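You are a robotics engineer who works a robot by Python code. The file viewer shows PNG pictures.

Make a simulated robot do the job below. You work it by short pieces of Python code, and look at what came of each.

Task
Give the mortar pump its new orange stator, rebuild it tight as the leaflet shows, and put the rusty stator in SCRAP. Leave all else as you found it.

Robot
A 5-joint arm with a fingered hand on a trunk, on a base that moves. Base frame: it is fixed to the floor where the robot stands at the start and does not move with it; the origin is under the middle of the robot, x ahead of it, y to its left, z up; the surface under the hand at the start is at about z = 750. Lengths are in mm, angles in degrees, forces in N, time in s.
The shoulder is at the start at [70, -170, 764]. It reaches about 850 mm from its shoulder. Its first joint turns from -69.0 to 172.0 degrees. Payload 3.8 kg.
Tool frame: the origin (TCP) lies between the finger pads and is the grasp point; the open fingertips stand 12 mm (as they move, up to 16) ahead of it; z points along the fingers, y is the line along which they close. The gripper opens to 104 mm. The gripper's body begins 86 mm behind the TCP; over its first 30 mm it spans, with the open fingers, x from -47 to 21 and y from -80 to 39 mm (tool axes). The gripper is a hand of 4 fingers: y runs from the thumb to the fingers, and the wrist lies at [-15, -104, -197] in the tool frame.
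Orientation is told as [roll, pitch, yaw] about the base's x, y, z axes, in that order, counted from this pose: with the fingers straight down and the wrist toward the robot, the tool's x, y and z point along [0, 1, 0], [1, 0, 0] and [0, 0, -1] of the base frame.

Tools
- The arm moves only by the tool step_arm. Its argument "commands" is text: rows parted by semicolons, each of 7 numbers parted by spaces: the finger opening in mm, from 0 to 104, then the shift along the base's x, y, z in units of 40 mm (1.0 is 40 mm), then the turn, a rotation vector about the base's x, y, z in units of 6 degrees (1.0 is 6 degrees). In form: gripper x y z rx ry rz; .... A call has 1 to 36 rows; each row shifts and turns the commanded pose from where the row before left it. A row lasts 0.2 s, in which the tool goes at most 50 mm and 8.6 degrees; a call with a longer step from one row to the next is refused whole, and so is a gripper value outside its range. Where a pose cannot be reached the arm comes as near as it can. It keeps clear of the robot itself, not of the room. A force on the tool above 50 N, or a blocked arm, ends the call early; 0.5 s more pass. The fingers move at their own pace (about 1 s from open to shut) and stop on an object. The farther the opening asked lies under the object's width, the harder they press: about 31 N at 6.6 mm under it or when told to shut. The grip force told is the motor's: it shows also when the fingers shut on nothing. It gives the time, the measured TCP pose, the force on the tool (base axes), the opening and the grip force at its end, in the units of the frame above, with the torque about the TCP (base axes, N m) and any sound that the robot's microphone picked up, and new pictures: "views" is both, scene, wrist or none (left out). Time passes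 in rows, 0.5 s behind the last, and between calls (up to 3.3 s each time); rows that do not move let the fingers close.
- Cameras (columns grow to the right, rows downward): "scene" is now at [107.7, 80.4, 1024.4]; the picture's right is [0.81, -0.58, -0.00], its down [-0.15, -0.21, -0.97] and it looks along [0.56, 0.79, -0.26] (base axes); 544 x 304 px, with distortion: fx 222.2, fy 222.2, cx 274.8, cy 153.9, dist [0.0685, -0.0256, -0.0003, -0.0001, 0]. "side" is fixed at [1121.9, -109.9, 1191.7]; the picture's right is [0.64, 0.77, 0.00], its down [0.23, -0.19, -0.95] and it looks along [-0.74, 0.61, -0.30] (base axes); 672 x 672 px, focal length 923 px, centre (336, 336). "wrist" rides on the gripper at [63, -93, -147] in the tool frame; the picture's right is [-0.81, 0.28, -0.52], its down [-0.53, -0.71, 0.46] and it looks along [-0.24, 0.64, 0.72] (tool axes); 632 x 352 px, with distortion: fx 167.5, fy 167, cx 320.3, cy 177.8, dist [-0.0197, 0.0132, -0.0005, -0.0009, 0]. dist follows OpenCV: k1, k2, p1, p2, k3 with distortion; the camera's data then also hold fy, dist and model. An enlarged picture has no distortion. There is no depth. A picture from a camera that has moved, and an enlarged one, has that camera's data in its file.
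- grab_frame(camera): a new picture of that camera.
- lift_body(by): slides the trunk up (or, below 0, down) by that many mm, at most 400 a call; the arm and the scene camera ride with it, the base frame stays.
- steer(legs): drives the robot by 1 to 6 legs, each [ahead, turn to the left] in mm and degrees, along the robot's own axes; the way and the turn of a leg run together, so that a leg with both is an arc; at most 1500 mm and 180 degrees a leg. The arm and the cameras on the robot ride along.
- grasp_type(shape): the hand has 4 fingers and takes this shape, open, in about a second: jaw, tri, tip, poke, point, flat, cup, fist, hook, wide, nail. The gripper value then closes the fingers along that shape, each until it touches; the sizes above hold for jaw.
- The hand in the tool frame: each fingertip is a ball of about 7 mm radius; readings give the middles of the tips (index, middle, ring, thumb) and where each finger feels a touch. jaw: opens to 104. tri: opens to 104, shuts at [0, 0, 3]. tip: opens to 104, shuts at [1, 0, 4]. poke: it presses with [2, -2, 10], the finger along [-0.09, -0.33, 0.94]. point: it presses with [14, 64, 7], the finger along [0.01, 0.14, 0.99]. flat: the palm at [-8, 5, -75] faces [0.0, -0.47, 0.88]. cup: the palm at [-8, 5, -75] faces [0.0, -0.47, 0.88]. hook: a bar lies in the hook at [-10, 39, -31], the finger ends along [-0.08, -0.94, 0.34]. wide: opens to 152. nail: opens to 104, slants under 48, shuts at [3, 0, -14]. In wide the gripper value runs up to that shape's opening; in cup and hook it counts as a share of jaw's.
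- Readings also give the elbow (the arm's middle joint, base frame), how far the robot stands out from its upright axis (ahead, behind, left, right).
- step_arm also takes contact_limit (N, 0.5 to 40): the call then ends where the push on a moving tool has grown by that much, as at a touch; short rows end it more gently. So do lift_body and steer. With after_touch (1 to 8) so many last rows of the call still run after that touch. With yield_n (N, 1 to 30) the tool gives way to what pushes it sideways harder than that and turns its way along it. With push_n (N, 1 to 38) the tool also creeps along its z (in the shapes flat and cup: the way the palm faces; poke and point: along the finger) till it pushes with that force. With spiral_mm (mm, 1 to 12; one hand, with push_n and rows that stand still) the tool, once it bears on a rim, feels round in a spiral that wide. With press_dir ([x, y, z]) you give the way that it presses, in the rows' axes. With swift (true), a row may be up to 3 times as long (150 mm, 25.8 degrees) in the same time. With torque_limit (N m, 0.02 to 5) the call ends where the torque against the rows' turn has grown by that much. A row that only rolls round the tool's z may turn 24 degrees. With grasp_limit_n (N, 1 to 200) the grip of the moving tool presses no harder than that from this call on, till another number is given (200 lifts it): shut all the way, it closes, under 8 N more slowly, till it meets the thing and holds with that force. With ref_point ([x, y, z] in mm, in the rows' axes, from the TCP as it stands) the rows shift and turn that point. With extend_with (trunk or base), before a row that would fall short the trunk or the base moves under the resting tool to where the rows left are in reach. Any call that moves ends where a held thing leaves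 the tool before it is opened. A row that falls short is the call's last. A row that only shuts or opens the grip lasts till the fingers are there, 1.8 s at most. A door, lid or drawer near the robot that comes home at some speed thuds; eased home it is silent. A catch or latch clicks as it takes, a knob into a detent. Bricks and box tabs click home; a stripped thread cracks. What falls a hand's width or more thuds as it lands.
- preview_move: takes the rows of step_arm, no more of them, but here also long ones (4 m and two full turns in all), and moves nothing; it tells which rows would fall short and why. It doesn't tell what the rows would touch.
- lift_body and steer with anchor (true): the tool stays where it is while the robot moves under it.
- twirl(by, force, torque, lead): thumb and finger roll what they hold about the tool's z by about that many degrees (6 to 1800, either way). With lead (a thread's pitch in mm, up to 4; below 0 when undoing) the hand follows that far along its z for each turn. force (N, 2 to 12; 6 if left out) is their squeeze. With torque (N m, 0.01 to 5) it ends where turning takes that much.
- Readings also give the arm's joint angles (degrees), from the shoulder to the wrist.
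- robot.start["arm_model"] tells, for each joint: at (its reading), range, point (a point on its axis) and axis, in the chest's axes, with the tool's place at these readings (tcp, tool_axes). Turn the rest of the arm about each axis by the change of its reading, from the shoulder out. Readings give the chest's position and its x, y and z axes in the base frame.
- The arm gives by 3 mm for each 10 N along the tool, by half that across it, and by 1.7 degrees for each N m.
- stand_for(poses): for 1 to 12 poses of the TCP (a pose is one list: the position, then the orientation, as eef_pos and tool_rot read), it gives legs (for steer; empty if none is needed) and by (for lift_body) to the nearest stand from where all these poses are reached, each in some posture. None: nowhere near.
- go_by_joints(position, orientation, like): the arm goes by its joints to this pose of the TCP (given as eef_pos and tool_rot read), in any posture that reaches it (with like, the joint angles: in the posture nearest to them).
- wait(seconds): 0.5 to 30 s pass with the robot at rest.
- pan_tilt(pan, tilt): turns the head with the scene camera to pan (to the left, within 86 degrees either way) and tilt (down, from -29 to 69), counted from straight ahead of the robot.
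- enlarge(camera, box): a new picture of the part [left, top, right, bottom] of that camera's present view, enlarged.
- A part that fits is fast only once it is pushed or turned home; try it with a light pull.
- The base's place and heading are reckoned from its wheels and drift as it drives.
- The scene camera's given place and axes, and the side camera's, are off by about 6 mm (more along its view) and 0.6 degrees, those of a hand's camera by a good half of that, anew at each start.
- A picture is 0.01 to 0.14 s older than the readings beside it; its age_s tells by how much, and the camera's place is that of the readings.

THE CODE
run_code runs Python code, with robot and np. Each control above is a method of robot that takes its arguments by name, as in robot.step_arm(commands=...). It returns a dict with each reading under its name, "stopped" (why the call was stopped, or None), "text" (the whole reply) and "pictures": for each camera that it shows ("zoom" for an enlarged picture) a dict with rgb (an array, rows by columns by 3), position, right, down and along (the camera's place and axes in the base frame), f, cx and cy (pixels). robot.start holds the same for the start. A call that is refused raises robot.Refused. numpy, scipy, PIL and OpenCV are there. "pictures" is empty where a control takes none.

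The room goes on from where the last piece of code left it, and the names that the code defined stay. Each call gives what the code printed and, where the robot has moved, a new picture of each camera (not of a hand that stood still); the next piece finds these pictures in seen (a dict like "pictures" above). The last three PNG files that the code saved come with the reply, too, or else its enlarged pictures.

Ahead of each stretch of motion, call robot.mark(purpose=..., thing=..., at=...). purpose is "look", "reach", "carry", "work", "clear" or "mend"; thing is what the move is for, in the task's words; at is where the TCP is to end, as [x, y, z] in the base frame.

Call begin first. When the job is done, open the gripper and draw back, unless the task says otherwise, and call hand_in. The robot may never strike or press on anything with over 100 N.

Request:
begin()

```text
The code runs in /workdir/runs/start0.
time_s: 0.0
eef_pos: [597.7, 2.9, 997.0]
tool_rot: [0.0, 0.0, 0.0]
wrist_force: [0.5, 0.9, -0.5]
moment: [0.01, -0.02, 0.01]
width: 103.5
grip_force: 0.0
shape: jaw
fingertips: [[5.6, 58.2, 3.2], [-11.5, 58.3, 4.4], [-27.9, 58.9, -0.3], [-0.3, -58.5, 2.3]]
joint angles: [127.0, -14.7, 0.0, 18.1, 0.0, -108.1, 14.7]
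elbow: [314.8, -83.4, 987.2]
trunk travel left (down, up): [-216.0, 724.0]
robot x, y, heading: [-0.0, 2.6, -0.1]
stands out: [674.0, 272.0, 309.0, 309.0]
chest position: [0.7, 0.2, 764.2]
chest axes: [[1.0, 0.0, 0.0], [0.0, 1.0, 0.0001], [0.0, -0.0001, 1.0]]
head pan, tilt: [54.4, 15.0]
at 0 s; pictures: scene, wrist, side
```

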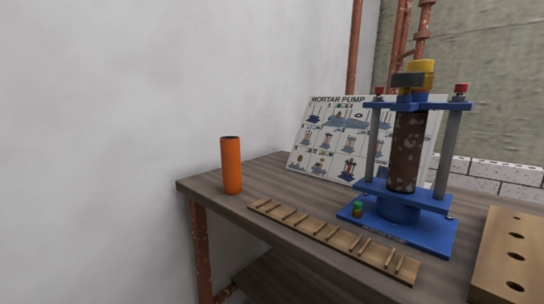

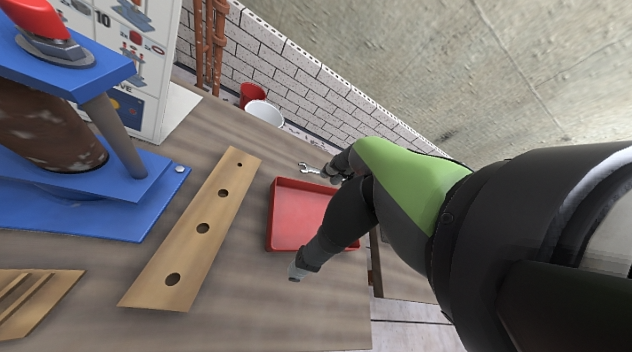

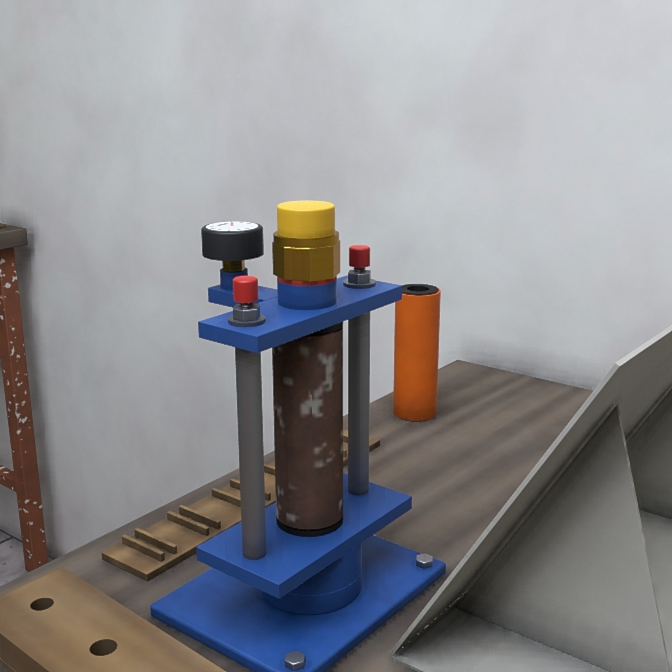

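```python
from PIL import Image
import json
print({k:(v if k not in('pictures','text') else None) for k,v in robot.start.items()})
for c,p in robot.start['pictures'].items():
    print(c,{k:v for k,v in p.items() if k!='rgb'})
def save(p,name,scale=1):
    im=Image.fromarray(p['rgb'] if isinstance(p,dict) else p)
    if scale!=1: im=im.resize((int(im.width*scale),int(im.height*scale)),Image.LANCZOS)
    im.save(name)
r=robot.enlarge(camera='scene',box=[280,85,400,195]); z=r['pictures']['zoom']; print(z['rgb'].shape); save(z,'a.png')
r=robot.enlarge(camera='scene',box=[330,50,480,260]); z=r['pictures']['zoom']; print(z['rgb'].shape); save(z,'b.png')
```

```text
{'stopped': None, 'text': None, 'time_s': 0.0, 'eef_pos': [597.7, 2.9, 997.0], 'tool_rot': [0.0, 0.0, 0.0], 'wrist_force': [0.5, 0.9, -0.5], 'moment': [0.01, -0.02, 0.01], 'width': 103.5, 'grip_force': 0.0, 'shape': 'jaw', 'fingertips': [[5.6, 58.2, 3.2], [-11.5, 58.3, 4.4], [-27.9, 58.9, -0.3], [-0.3, -58.5, 2.3]], 'joint angles': [127.0, -14.7, 0.0, 18.1, 0.0, -108.1, 14.7], 'elbow': [314.8, -83.4, 987.2], 'trunk travel left (down, up)': [-216.0, 724.0], 'robot x, y, heading': [-0.0, 2.6, -0.1], 'stands out': [674.0, 272.0, 309.0, 309.0], 'chest position': [0.7, 0.2, 764.2], 'chest axes': [[1.0, 0.0, 0.0], [0.0, 1.0, 0.0001], [0.0, -0.0001, 1.0]], 'head pan, tilt': [54.4, 15.0], 'pictures': None, 'arm_model': {'at': [126.98, -14.71, 0.0, 18.06, 0.0, -108.05, 14.72], 'range': [[-66.0, 170.0], [-23.0, 147.0], [0.0, 0.0], [2.0, 144.0], [0.0, 0.0], [-115.0, 115.0], [-172.0, 172.0]], 'point': [[70.0, -100.4, 0.1], [70.0, -169.5, 0.1], [148.7, -143.7, 59.3], [314.5, -83.3, 221.3], [388.2, -59.0, 276.8], [493.8, -12.5, 431.2], [526.9, -12.5, 387.3]], 'axis': [[0.0, -1.0, 0.0001], [0.6016, -0.0001, -0.7988], [0.0, 0.0,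 0.0], [0.2029, -0.9672, 0.1529], [0.0, 0.0, 0.0], [0.2029, -0.9672, 0.1529], [0.6018, 0.0, -0.7987]], 'slides': [False, False, False, False, False, False, False], 'tcp': [598.3, 2.5, 233.9], 'tool_axes': [[0.0, 1.0, 0.0], [1.0, 0.0, 0.0], [0.0, 0.0, -1.0]]}}
scene {'position': array([ 107.7,   80.4, 1024.4]), 'right': array([ 8.129e-01, -5.824e-01, -1.000e-04]), 'down': array([-0.1509, -0.2105, -0.9659]), 'along': array([ 0.5626,  0.7851, -0.259 ]), 'f': 222.2, 'cx': 274.8, 'cy': 153.9, 'fy': 222.2, 'dist': array([ 0.0685, -0.0256, -0.0003, -0.0001,  0.    ]), 'model': 'radial', 'age_s': 0.033}
wrist {'position': array([ 504.9,   65.4, 1145.2]), 'right': array([ 0.2751, -0.8102,  0.5178]), 'down': array([-0.7133, -0.533 , -0.4552]), 'along': array([ 0.6447, -0.244 , -0.7244]), 'f': 167.5, 'cx': 320.3, 'cy': 177.8, 'fy': 167.0, 'dist': array([-0.0197,  0.0132, -0.0005, -0.0009,  0.    ]), 'model': 'radial', 'age_s': 0.039}
side {'position': array([1121.9, -109.9, 1191.7]), 'right': array([0.6354, 0.7722, 0.    ]), 'down': array([ 0.2328, -0.1916, -0.9535]), 'along': array([-0.7363,  0.6058, -0.3015]), 'f': 923.2, 'cx': 336.0, 'cy': 336.0, 'age_s': 0.068}
(307, 544, 3)
(307, 544, 3)
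at 0 s; pictures: a.png, b.png
```

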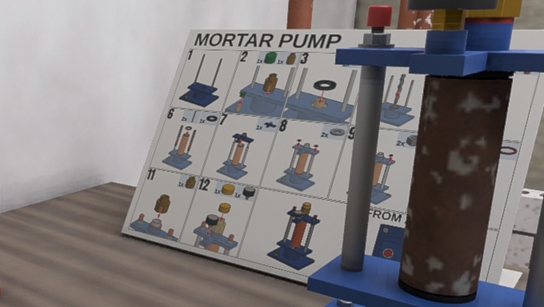

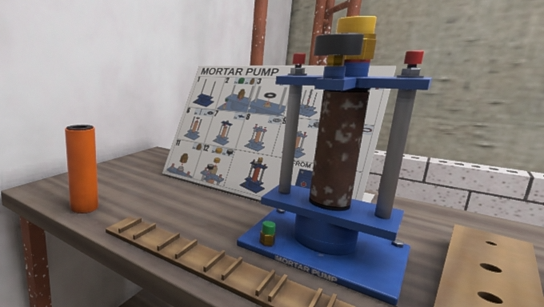

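```python
def zoom(cam,box,name=None,scale=1):
    r=robot.enlarge(camera=cam,box=box); z=r['pictures']['zoom']
    if name: save(z,name,scale)
    return z
z=zoom('scene',[295,100,355,134],'a.png',2)
z=zoom('scene',[340,100,400,134],'b.png',2)
z=zoom('scene',[290,122,350,156],'c.png',2)
```

```text
at 0 s; pictures: a.png, b.png, c.png
```

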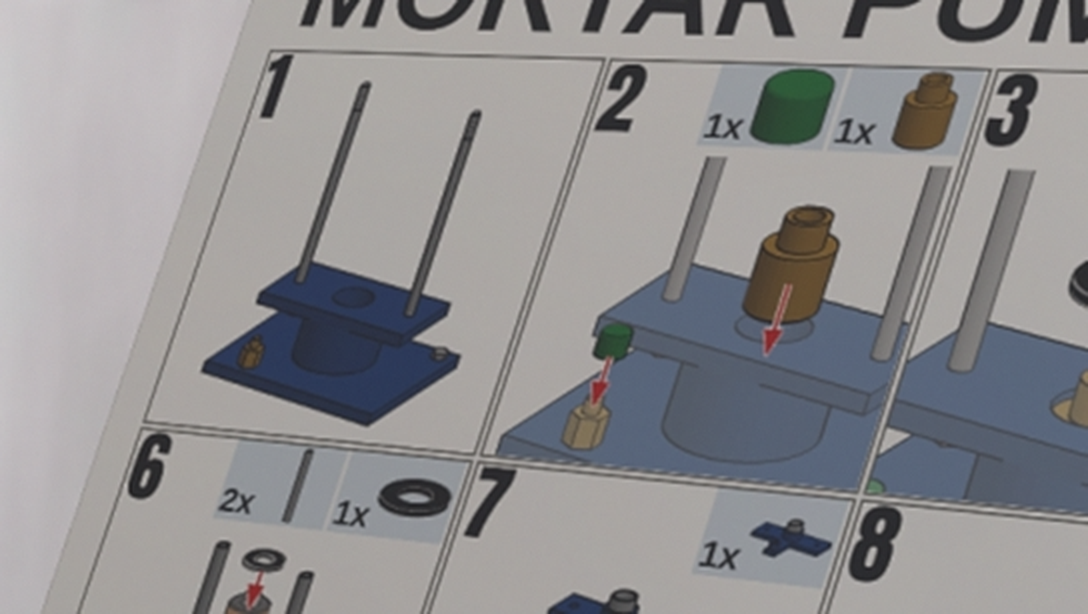

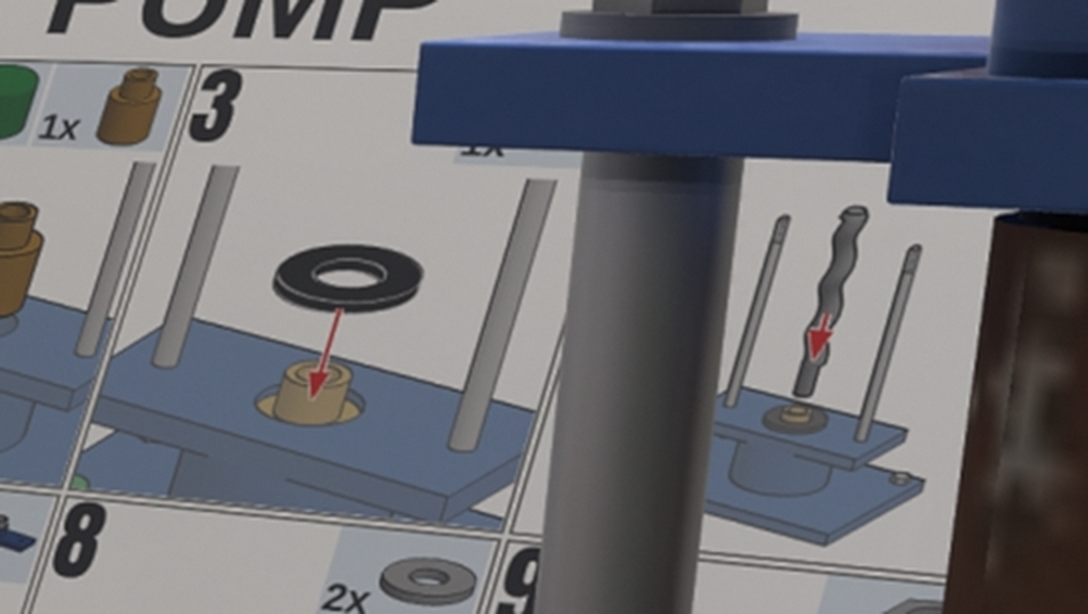

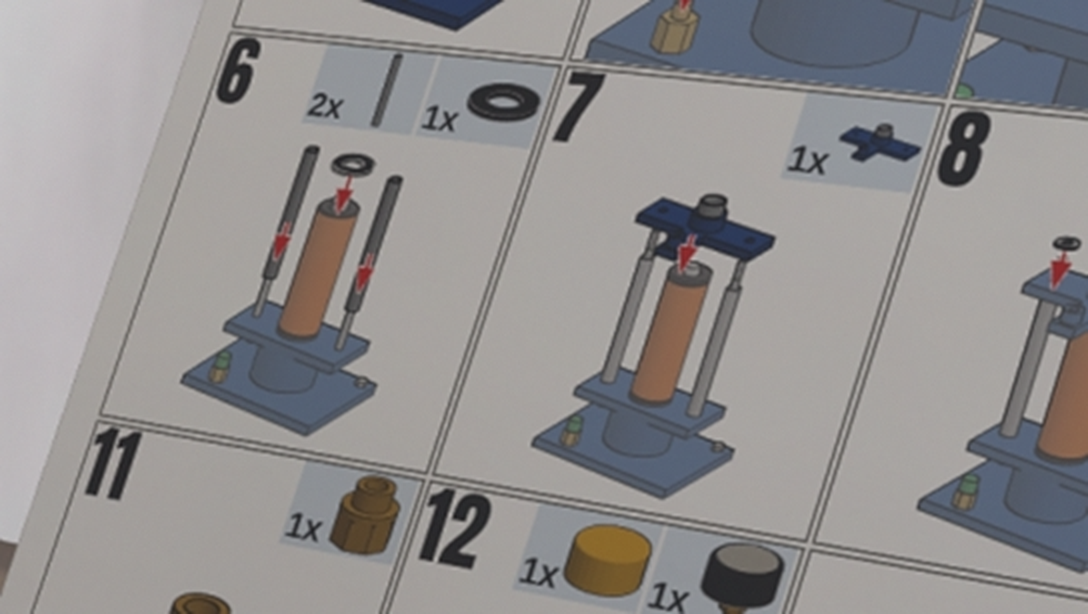

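```python
z=zoom('scene',[335,125,395,159],'a.png',2)
z=zoom('scene',[283,143,343,177],'b.png',2)
z=zoom('scene',[330,150,400,190],'c.png',2)
```

```text
at 0 s; pictures: a.png, b.png, c.png
```

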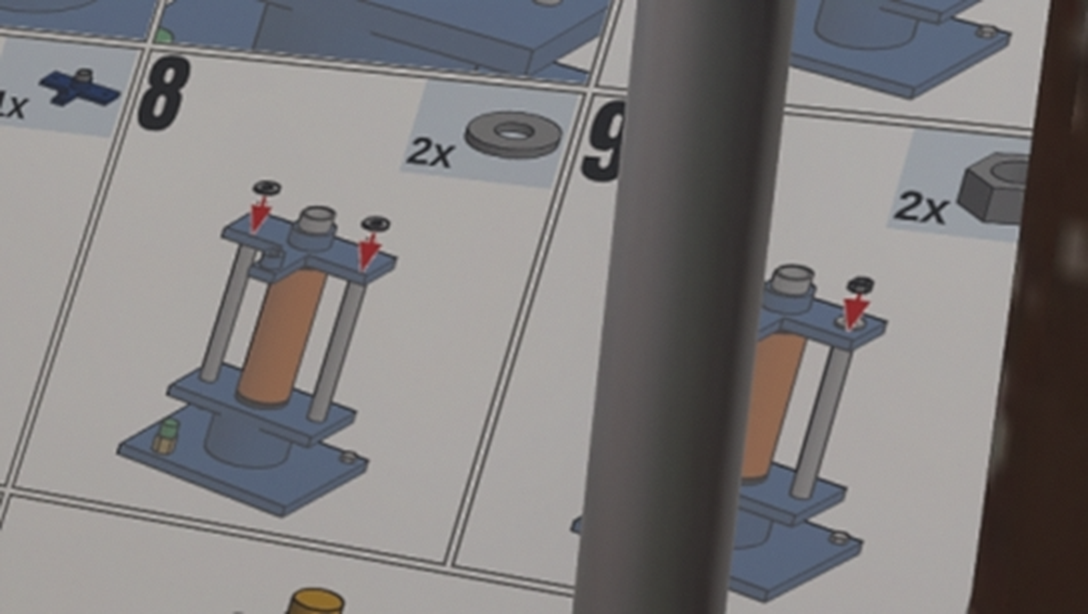

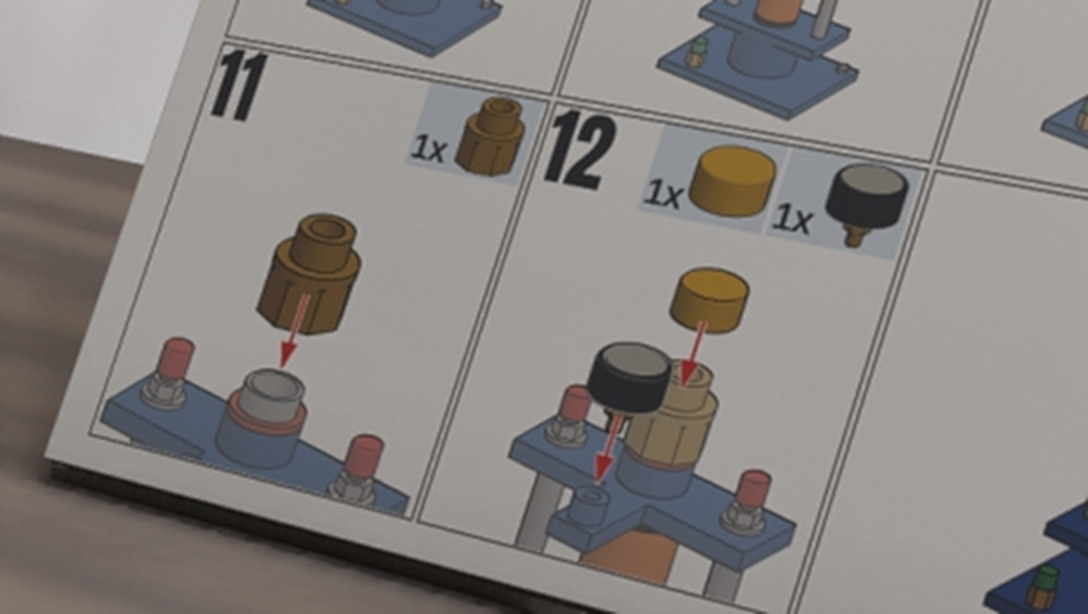

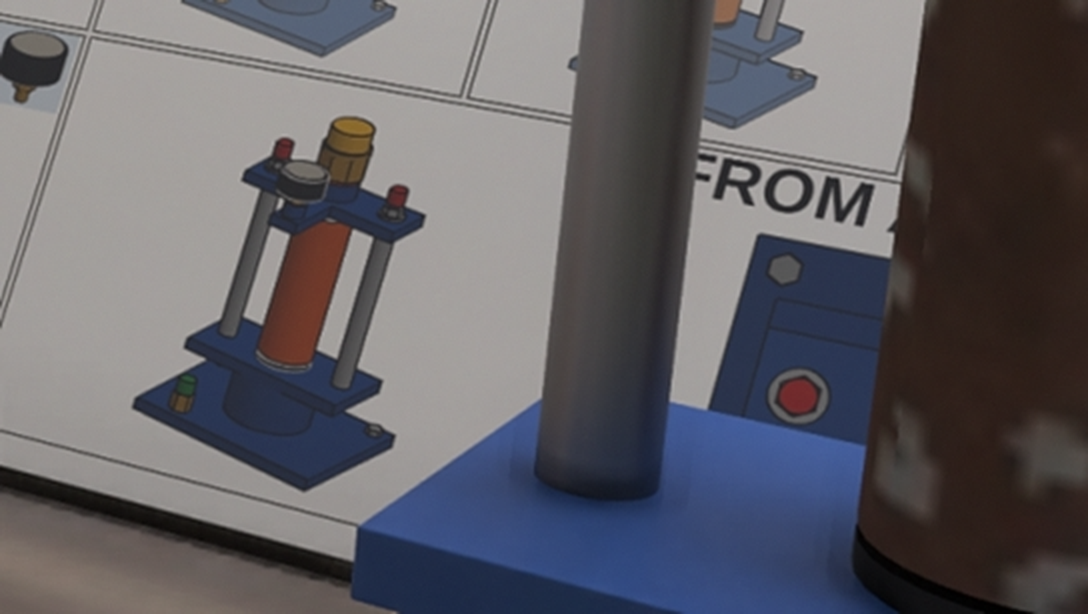

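```python
z=zoom('scene',[400,95,470,190],'a.png',2)
z=zoom('wrist',[60,0,220,150],'b.png',2)
z=zoom('wrist',[100,120,400,330],'c.png',2)
```

```text
at 0 s; pictures: a.png, b.png, c.png
```

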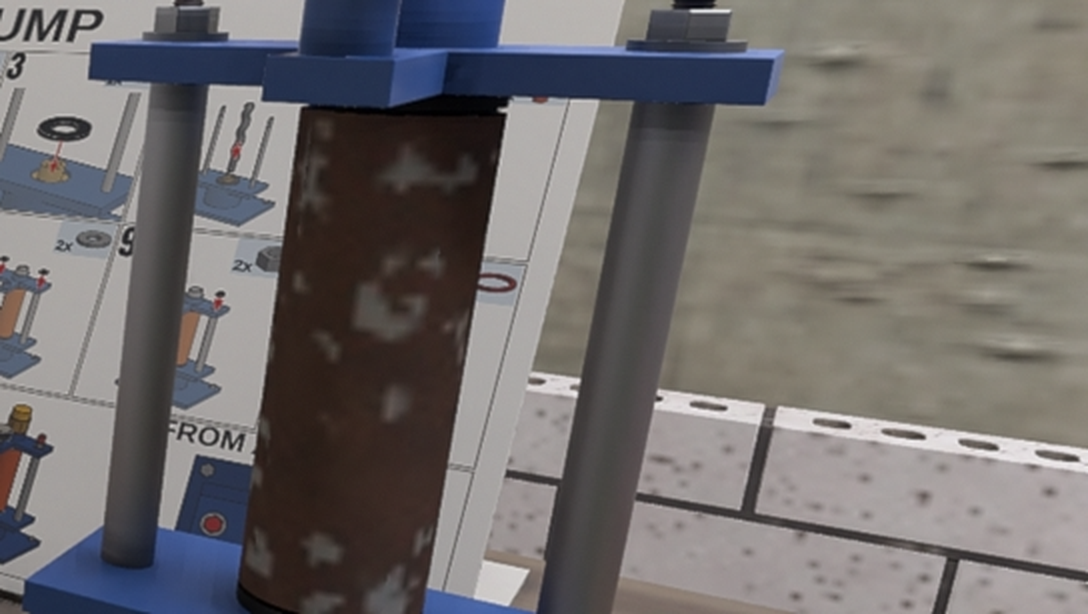

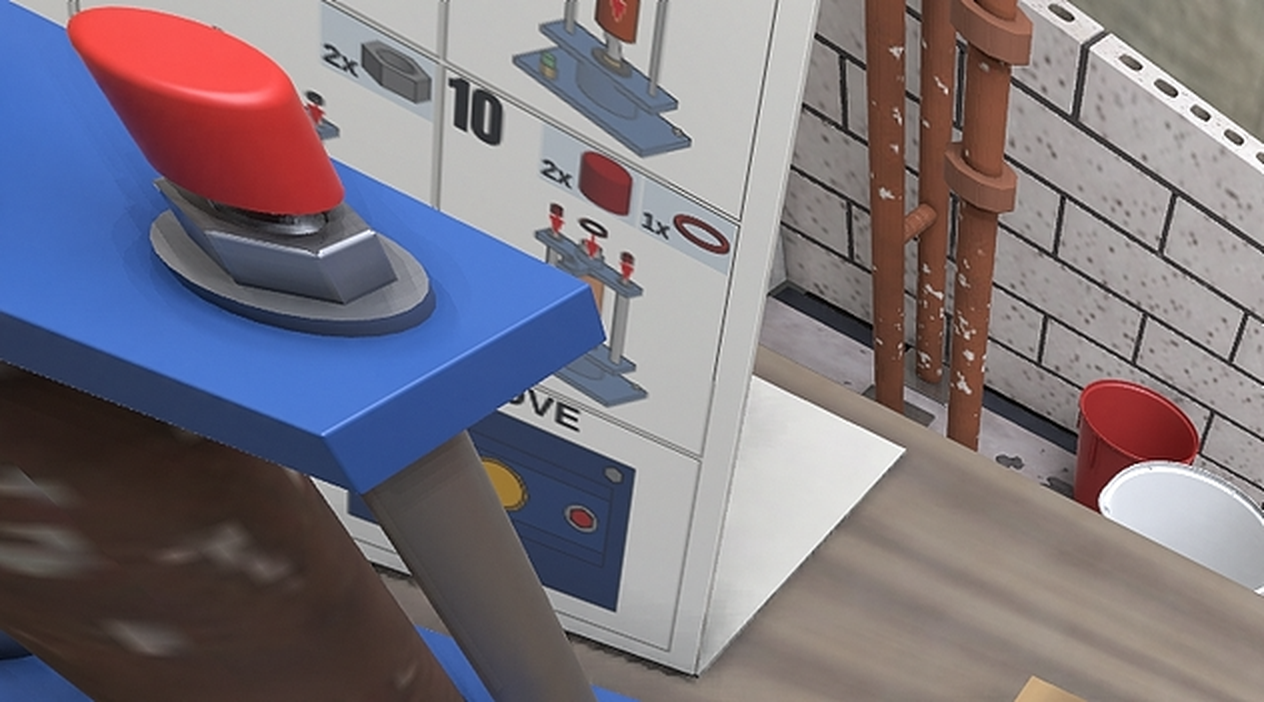

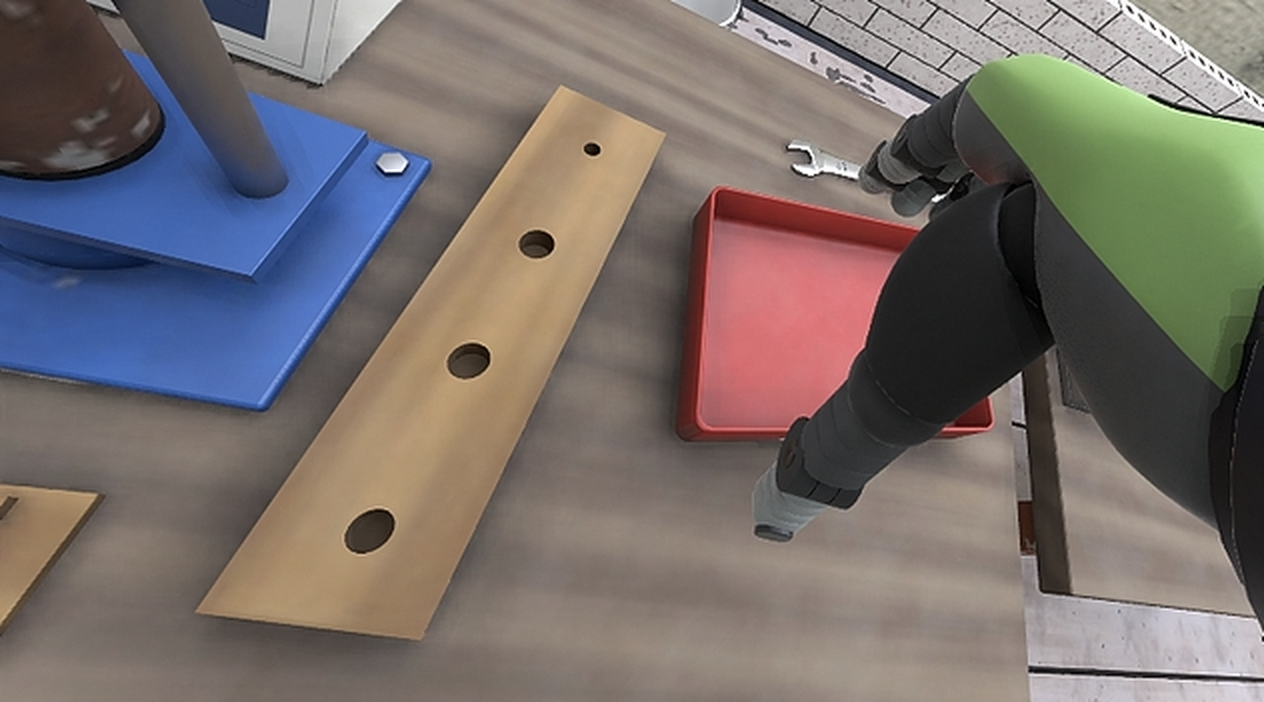

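```python
z=zoom('side',[190,180,420,410],'a.png',1.5)
z=zoom('side',[0,400,300,672],'b.png',1.5)
z=zoom('side',[370,260,470,360],'c.png',1)
```

```text
at 0 s; pictures: a.png, b.png, c.png
```

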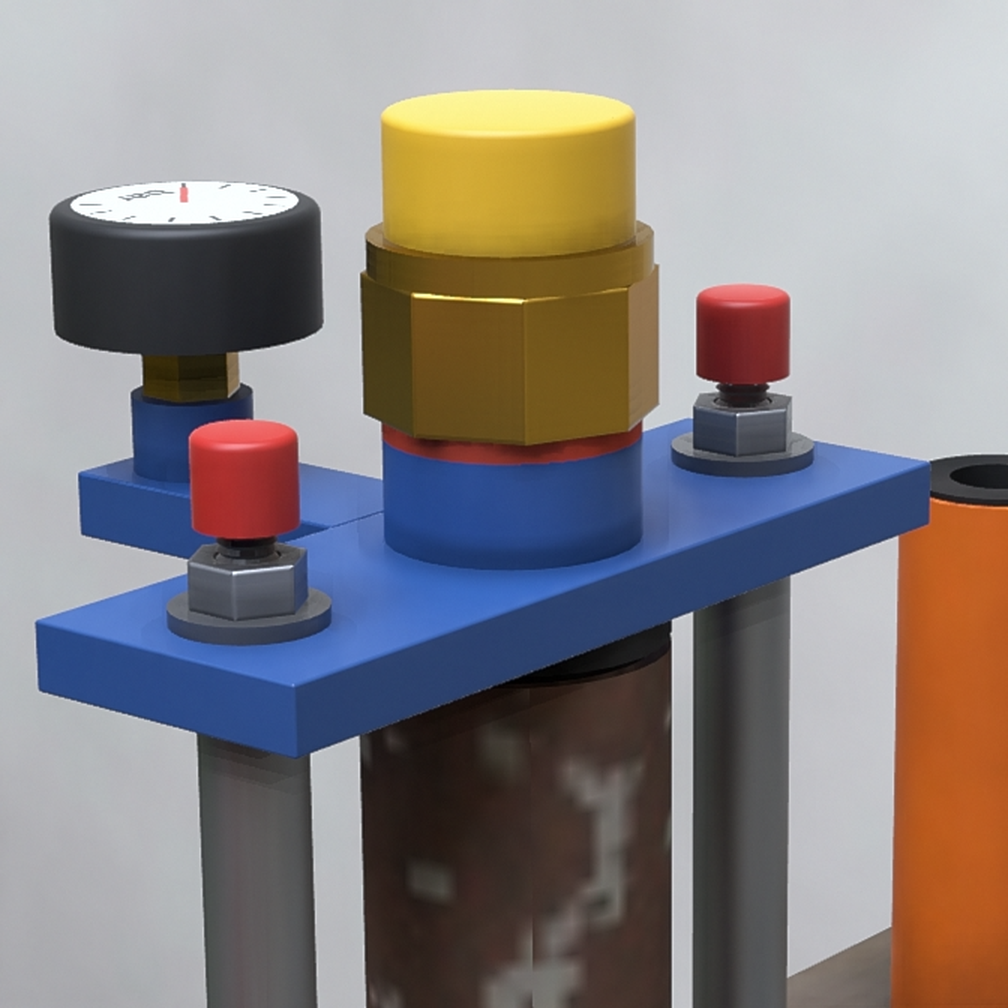

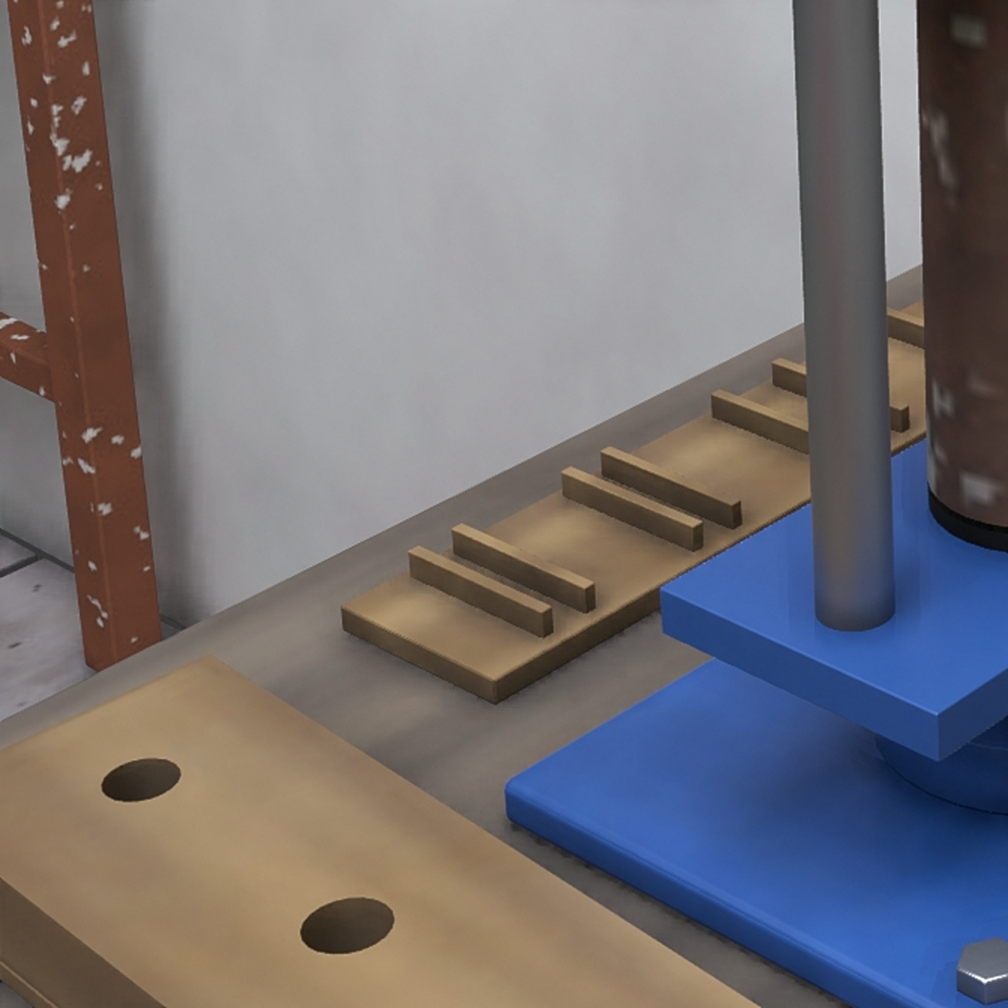

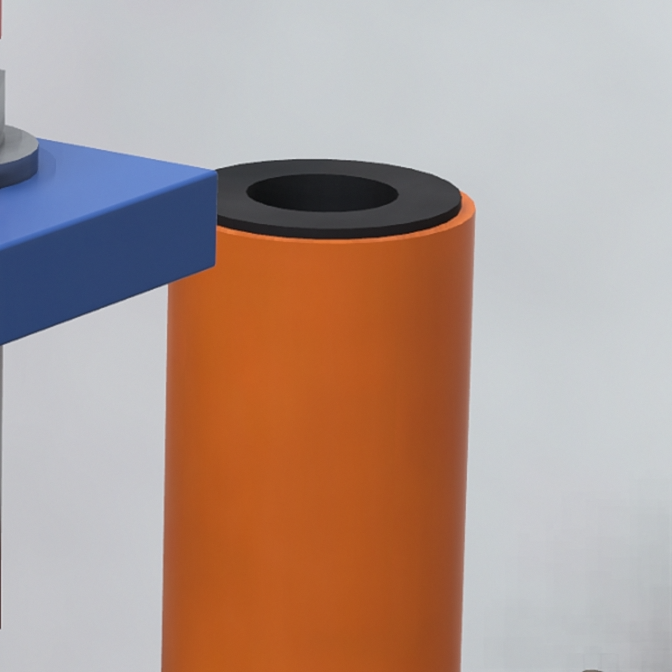

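```python
import cv2
def ray(p,u,v):
    if 'dist' in p and p.get('dist') is not None and np.any(p['dist']):
        K=np.array([[p['f'],0,p['cx']],[0,p.get('fy',p['f']),p['cy']],[0,0,1.]])
        x,y=cv2.undistortPoints(np.array([[[u,v]]],float),K,np.array(p['dist'],float))[0,0]
    else:
        x=(u-p['cx'])/p['f']; y=(v-p['cy'])/p.get('fy',p['f'])
    d=np.array(p['along'])+x*np.array(p['right'])+y*np.array(p['down'])
    return np.array(p['position'],float),d/np.linalg.norm(d)
def proj(p,X):
    d=np.array(X,float)-p['position']; z=d@p['along']; x=d@p['right']/z; y=d@p['down']/z
    if p.get('dist') is not None:
        k1,k2,p1,p2,k3=p['dist']; r2=x*x+y*y; s=1+k1*r2+k2*r2*r2+k3*r2**3
        x,y=x*s+2*p1*x*y+p2*(r2+2*x*x), y*s+p1*(r2+2*y*y)+2*p2*x*y
    return np.array([p['cx']+p['f']*x,p['cy']+p.get('fy',p['f'])*y])
def onz(p,u,v,z):
    o,d=ray(p,u,v); return o+d*(z-o[2])/d[2]
def tri(*obs):
    A=np.zeros((3,3));b=np.zeros(3);R=[]
    for p,u,v in obs:
        o,d=ray(p,u,v);M=np.eye(3)-np.outer(d,d);A+=M;b+=M@o;R.append((o,M))
    X=np.linalg.solve(A,b); return X,[round(float(np.linalg.norm(M@(X-o))),1) for o,M in R]
np.set_printoptions(precision=1,suppress=True,linewidth=160)
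S0=robot.start['pictures']
zs=zoom('scene',[350,50,480,125],'a.png',2); zs0=zs
print({k:v for k,v in zs.items() if k!='rgb'})
zs_low=zoom('scene',[235,180,470,295],'b.png',2)
zs_new=zoom('scene',[190,128,270,200])
print(tri((S0['scene'],461,85),(S0['side'],245,279)))
print(tri((S0['scene'],379.5,87.5),(S0['side'],359,247)))
print(tri((S0['scene'],230,137.5),(S0['side'],418,289)))
robot.mark(purpose='look',thing='SCRAP',at=[598,3,997])
r=robot.pan_tilt(pan=-5,tilt=28)
S1=r['pictures']['scene']; save(S1,'c.png',2)
```

```text
{'position': array([ 107.7,   80.4, 1024.4]), 'right': array([ 0.8, -0.6, -0. ]), 'down': array([-0.2, -0.2, -1. ]), 'along': array([ 0.6,  0.8, -0.3]), 'f': 921.5, 'cx': -290.9, 'cy': 422.5, 'age_s': 0.033}
(array([ 610. ,  230.7, 1037.5]), [1.5, 1.5])
(array([ 580.9,  358.7, 1037.6]), [1.5, 1.5])
(array([359.3, 644.1, 910.9]), [1.9, 1.9])
at 2 s; pictures: scene, wrist, side, a.png, b.png, c.png
```

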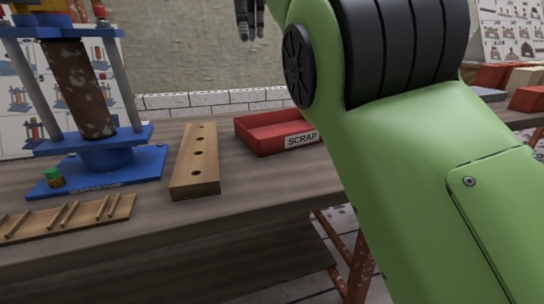

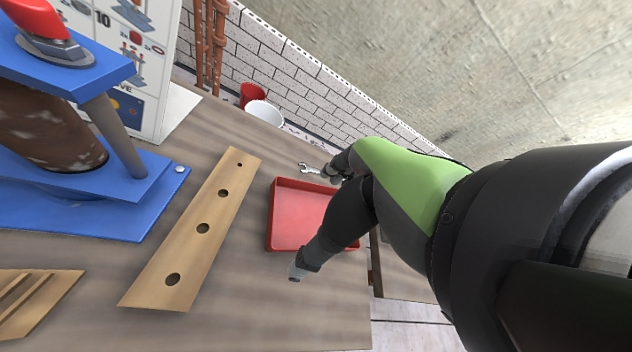

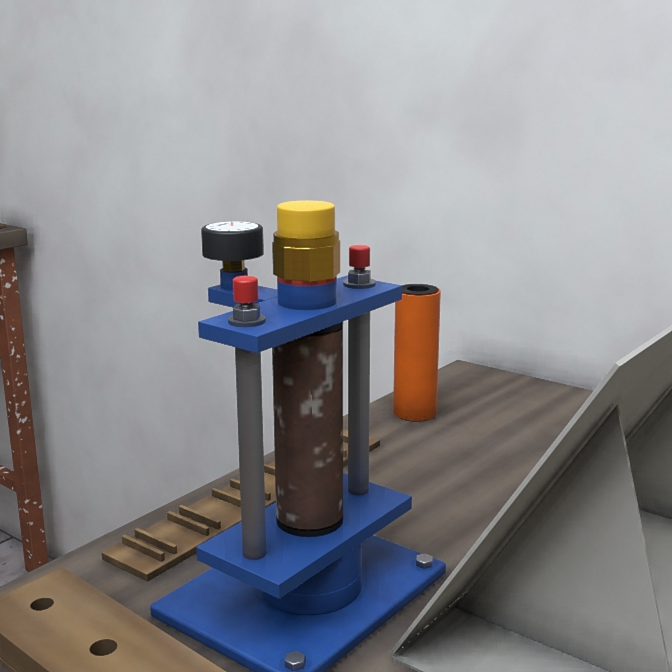

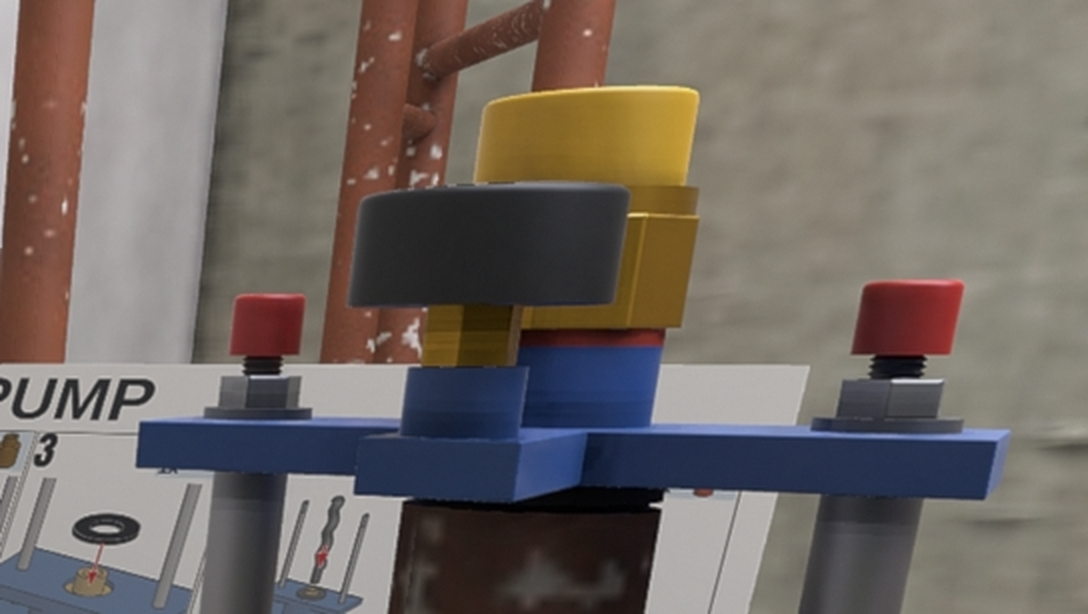

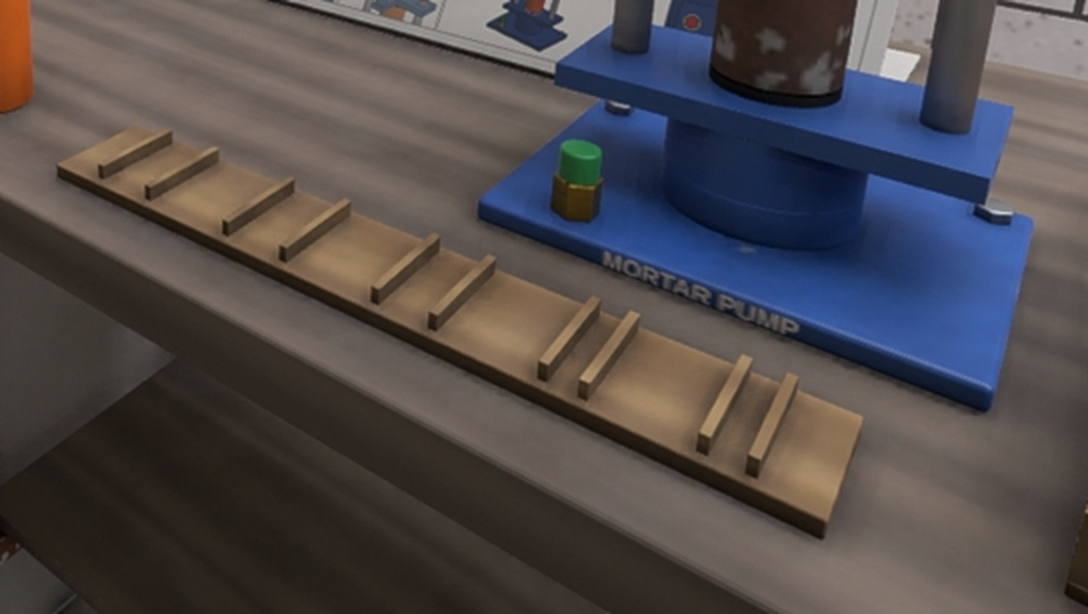

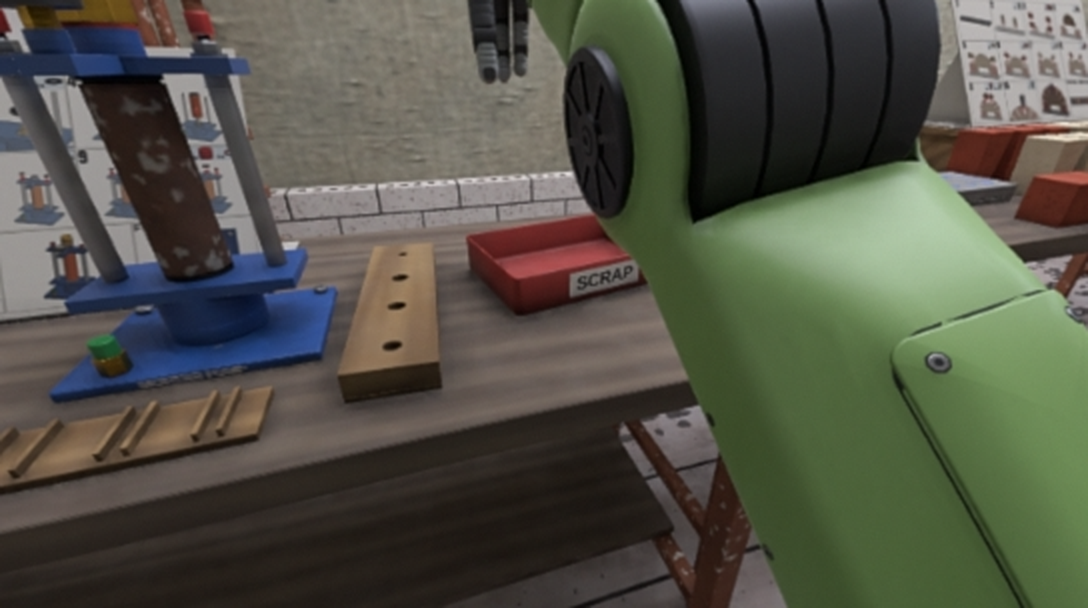

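```python
from scipy.spatial.transform import Rotation as Rot
from scipy.optimize import least_squares
AM=robot.start['arm_model']
JI=[0,1,3,5,6]
q0=np.array(AM['at'])[JI]; JP=np.array(AM['point'])[JI]; JA=np.array(AM['axis'])[JI]; JA/=np.linalg.norm(JA,axis=1)[:,None]
JR=np.array(AM['range'])[JI]
R0=np.array(AM['tool_axes']).T; P0=np.array(AM['tcp'])
def rv(a,deg):
    return Rot.from_rotvec(np.array(a,float)*np.radians(deg)).as_matrix()
def fk(q,full=False):
    R=np.eye(3);t=np.zeros(3);pts=[]
    for i in range(5):
        pts.append(R@JP[i]+t)
        Ri=rv(JA[i],q[i]-q0[i]); ti=JP[i]-Ri@JP[i]
        t=R@ti+t; R=R@Ri
    if full: return R@P0+t,R@R0,pts
    return R@P0+t,R@R0
def Rtool(rpy): return Rot.from_euler('xyz',rpy,degrees=True).as_matrix()@R0
def ik(p,R,qi=None,hi=764):
    # p,R in robot's own frame (z absolute); returns q, chest height, err
    def f(x):
        P,Q=fk(x[:5]); return np.r_[P+[0,0,x[5]]-p,300*Rot.from_matrix(Q@R.T).as_rotvec()]
    x0=np.r_[q0 if qi is None else qi,hi]
    lo=np.r_[JR[:,0],548];hi_=np.r_[JR[:,1],1488]
    s=least_squares(f,np.clip(x0,lo+1e-3,hi_-1e-3),bounds=(lo,hi_))
    return s.x[:5],s.x[5],np.linalg.norm(s.fun)
for P in ([610,230,1015],[581,359,1015],[359,644,880],[595,295,960]):
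    for yaw in (0,13,30,50):
        s=robot.stand_for(poses=[P+[0,0,yaw]])
        print(P,yaw,s['text'][:200] if isinstance(s,dict) else s)
for x in (450,500,550,600,650,700):
    for y in (-300,-150,0,80):
        q,h,e=ik(np.array([x,y,1015.]),Rtool([0,0,0])); print(x,y,q,round(h),round(e,1))
```

```text
[610, 230, 1015] 0 legs: [[0.0, -76.0], [-309.2, 0.0], [0.0, 91.0]]
by: 400.0
[610, 230, 1015] 13 legs: [[0.0, -71.6], [-237.2, 0.0], [0.0, 86.6]]
by: 400.0
[610, 230, 1015] 30 legs: [[0.0, -90.0], [-225.0, 0.0], [0.0, 90.0]]
by: 400.0
[610, 230, 1015] 50 legs: None
by: None
[581, 359, 1015] 0 legs: None
by: None
[581, 359, 1015] 13 legs: None
by: None
[581, 359, 1015] 30 legs: [[0.0, -63.4], [-167.7, 0.0], [0.0, 93.4]]
by: 400.0
[581, 359, 1015] 50 legs: [[0.0, -90.0], [-75.0, 0.0], [0.0, 120.0]]
by: 500.0
[359, 644, 880] 0 legs: None
by: None
[359, 644, 880] 13 legs: None
by: None
[359, 644, 880] 30 legs: None
by: None
[359, 644, 880] 50 legs: None
by: None
[595, 295, 960] 0 legs: [[0.0, -80.5], [-456.2, 0.0], [0.0, 80.5]]
by: 300.0
[595, 295, 960] 13 legs: [[0.0, -90.0], [-300.0, 0.0], [0.0, 105.0]]
by: 400.0
[595, 295, 960] 30 legs: [[0.0, -90.0], [-225.0, 0.0], [0.0, 105.0]]
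by: 400.0
[595, 295, 960] 50 legs: None
by: None
450 -300 [ 151.4   15.     2.  -115.   -14. ] 672 34.3
450 -150 [ 152.6   -0.5    2.  -115.     0.3] 649 17.9
450 0 [ 151.4  -16.     2.  -115.    14.7] 677 36.5
450 80 [ 146.3  -23.     8.7 -115.    22.1] 702 47.7
500 -300 [ 142.3   14.6   10.4 -115.   -14.2] 700 20.9
500 -150 [ 145.8   -0.4    6.2 -115.     0.4] 678 0.8
500 0 [ 142.   -15.6   10.7 -115.    15.1] 704 22.0
500 80 [ 136.9  -23.    16.5 -115.    22.7] 736 24.2
550 -300 [ 132.1   14.1   20.1 -115.   -14.1] 737 6.8
550 -150 [ 135.6   -0.4   16.4 -115.     0.4] 713 0.4
550 0 [ 131.7  -15.    20.5 -115.    14.9] 741 6.8
550 80 [ 127.   -22.6   24.9 -114.9   22.7] 776 0.0
600 -300 [ 127.    13.6   18.2 -108.2  -13.6] 779 0.0
600 -150 [ 126.5   -0.4   22.7 -112.2    0.4] 758 0.0
600 0 [ 127.   -14.5   17.7 -107.7   14.5] 782 0.0
600 80 [ 127.   -22.1   11.9 -101.9   22.1] 818 0.0
650 -300 [127.   13.5   3.  -93.1 -13.5] 835 0.0
650 -150 [126.5  -0.4   8.8 -98.3   0.4] 806 0.0
650 0 [127.  -14.3   2.5 -92.5  14.3] 839 0.0
650 80 [124.1 -21.6   2.  -89.1  21.6] 878 6.0
700 -300 [119.6  12.8   2.  -84.5 -12.7] 904 8.9
700 -150 [121.7  -0.4   2.  -86.7   0.4] 876 0.2
700 0 [119.2 -13.6   2.  -84.2  13.5] 907 9.9
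700 80 [116.3 -20.2   2.  -80.9  20. ] 943 21.6
at 2 s; pictures: scene, wrist, side
```

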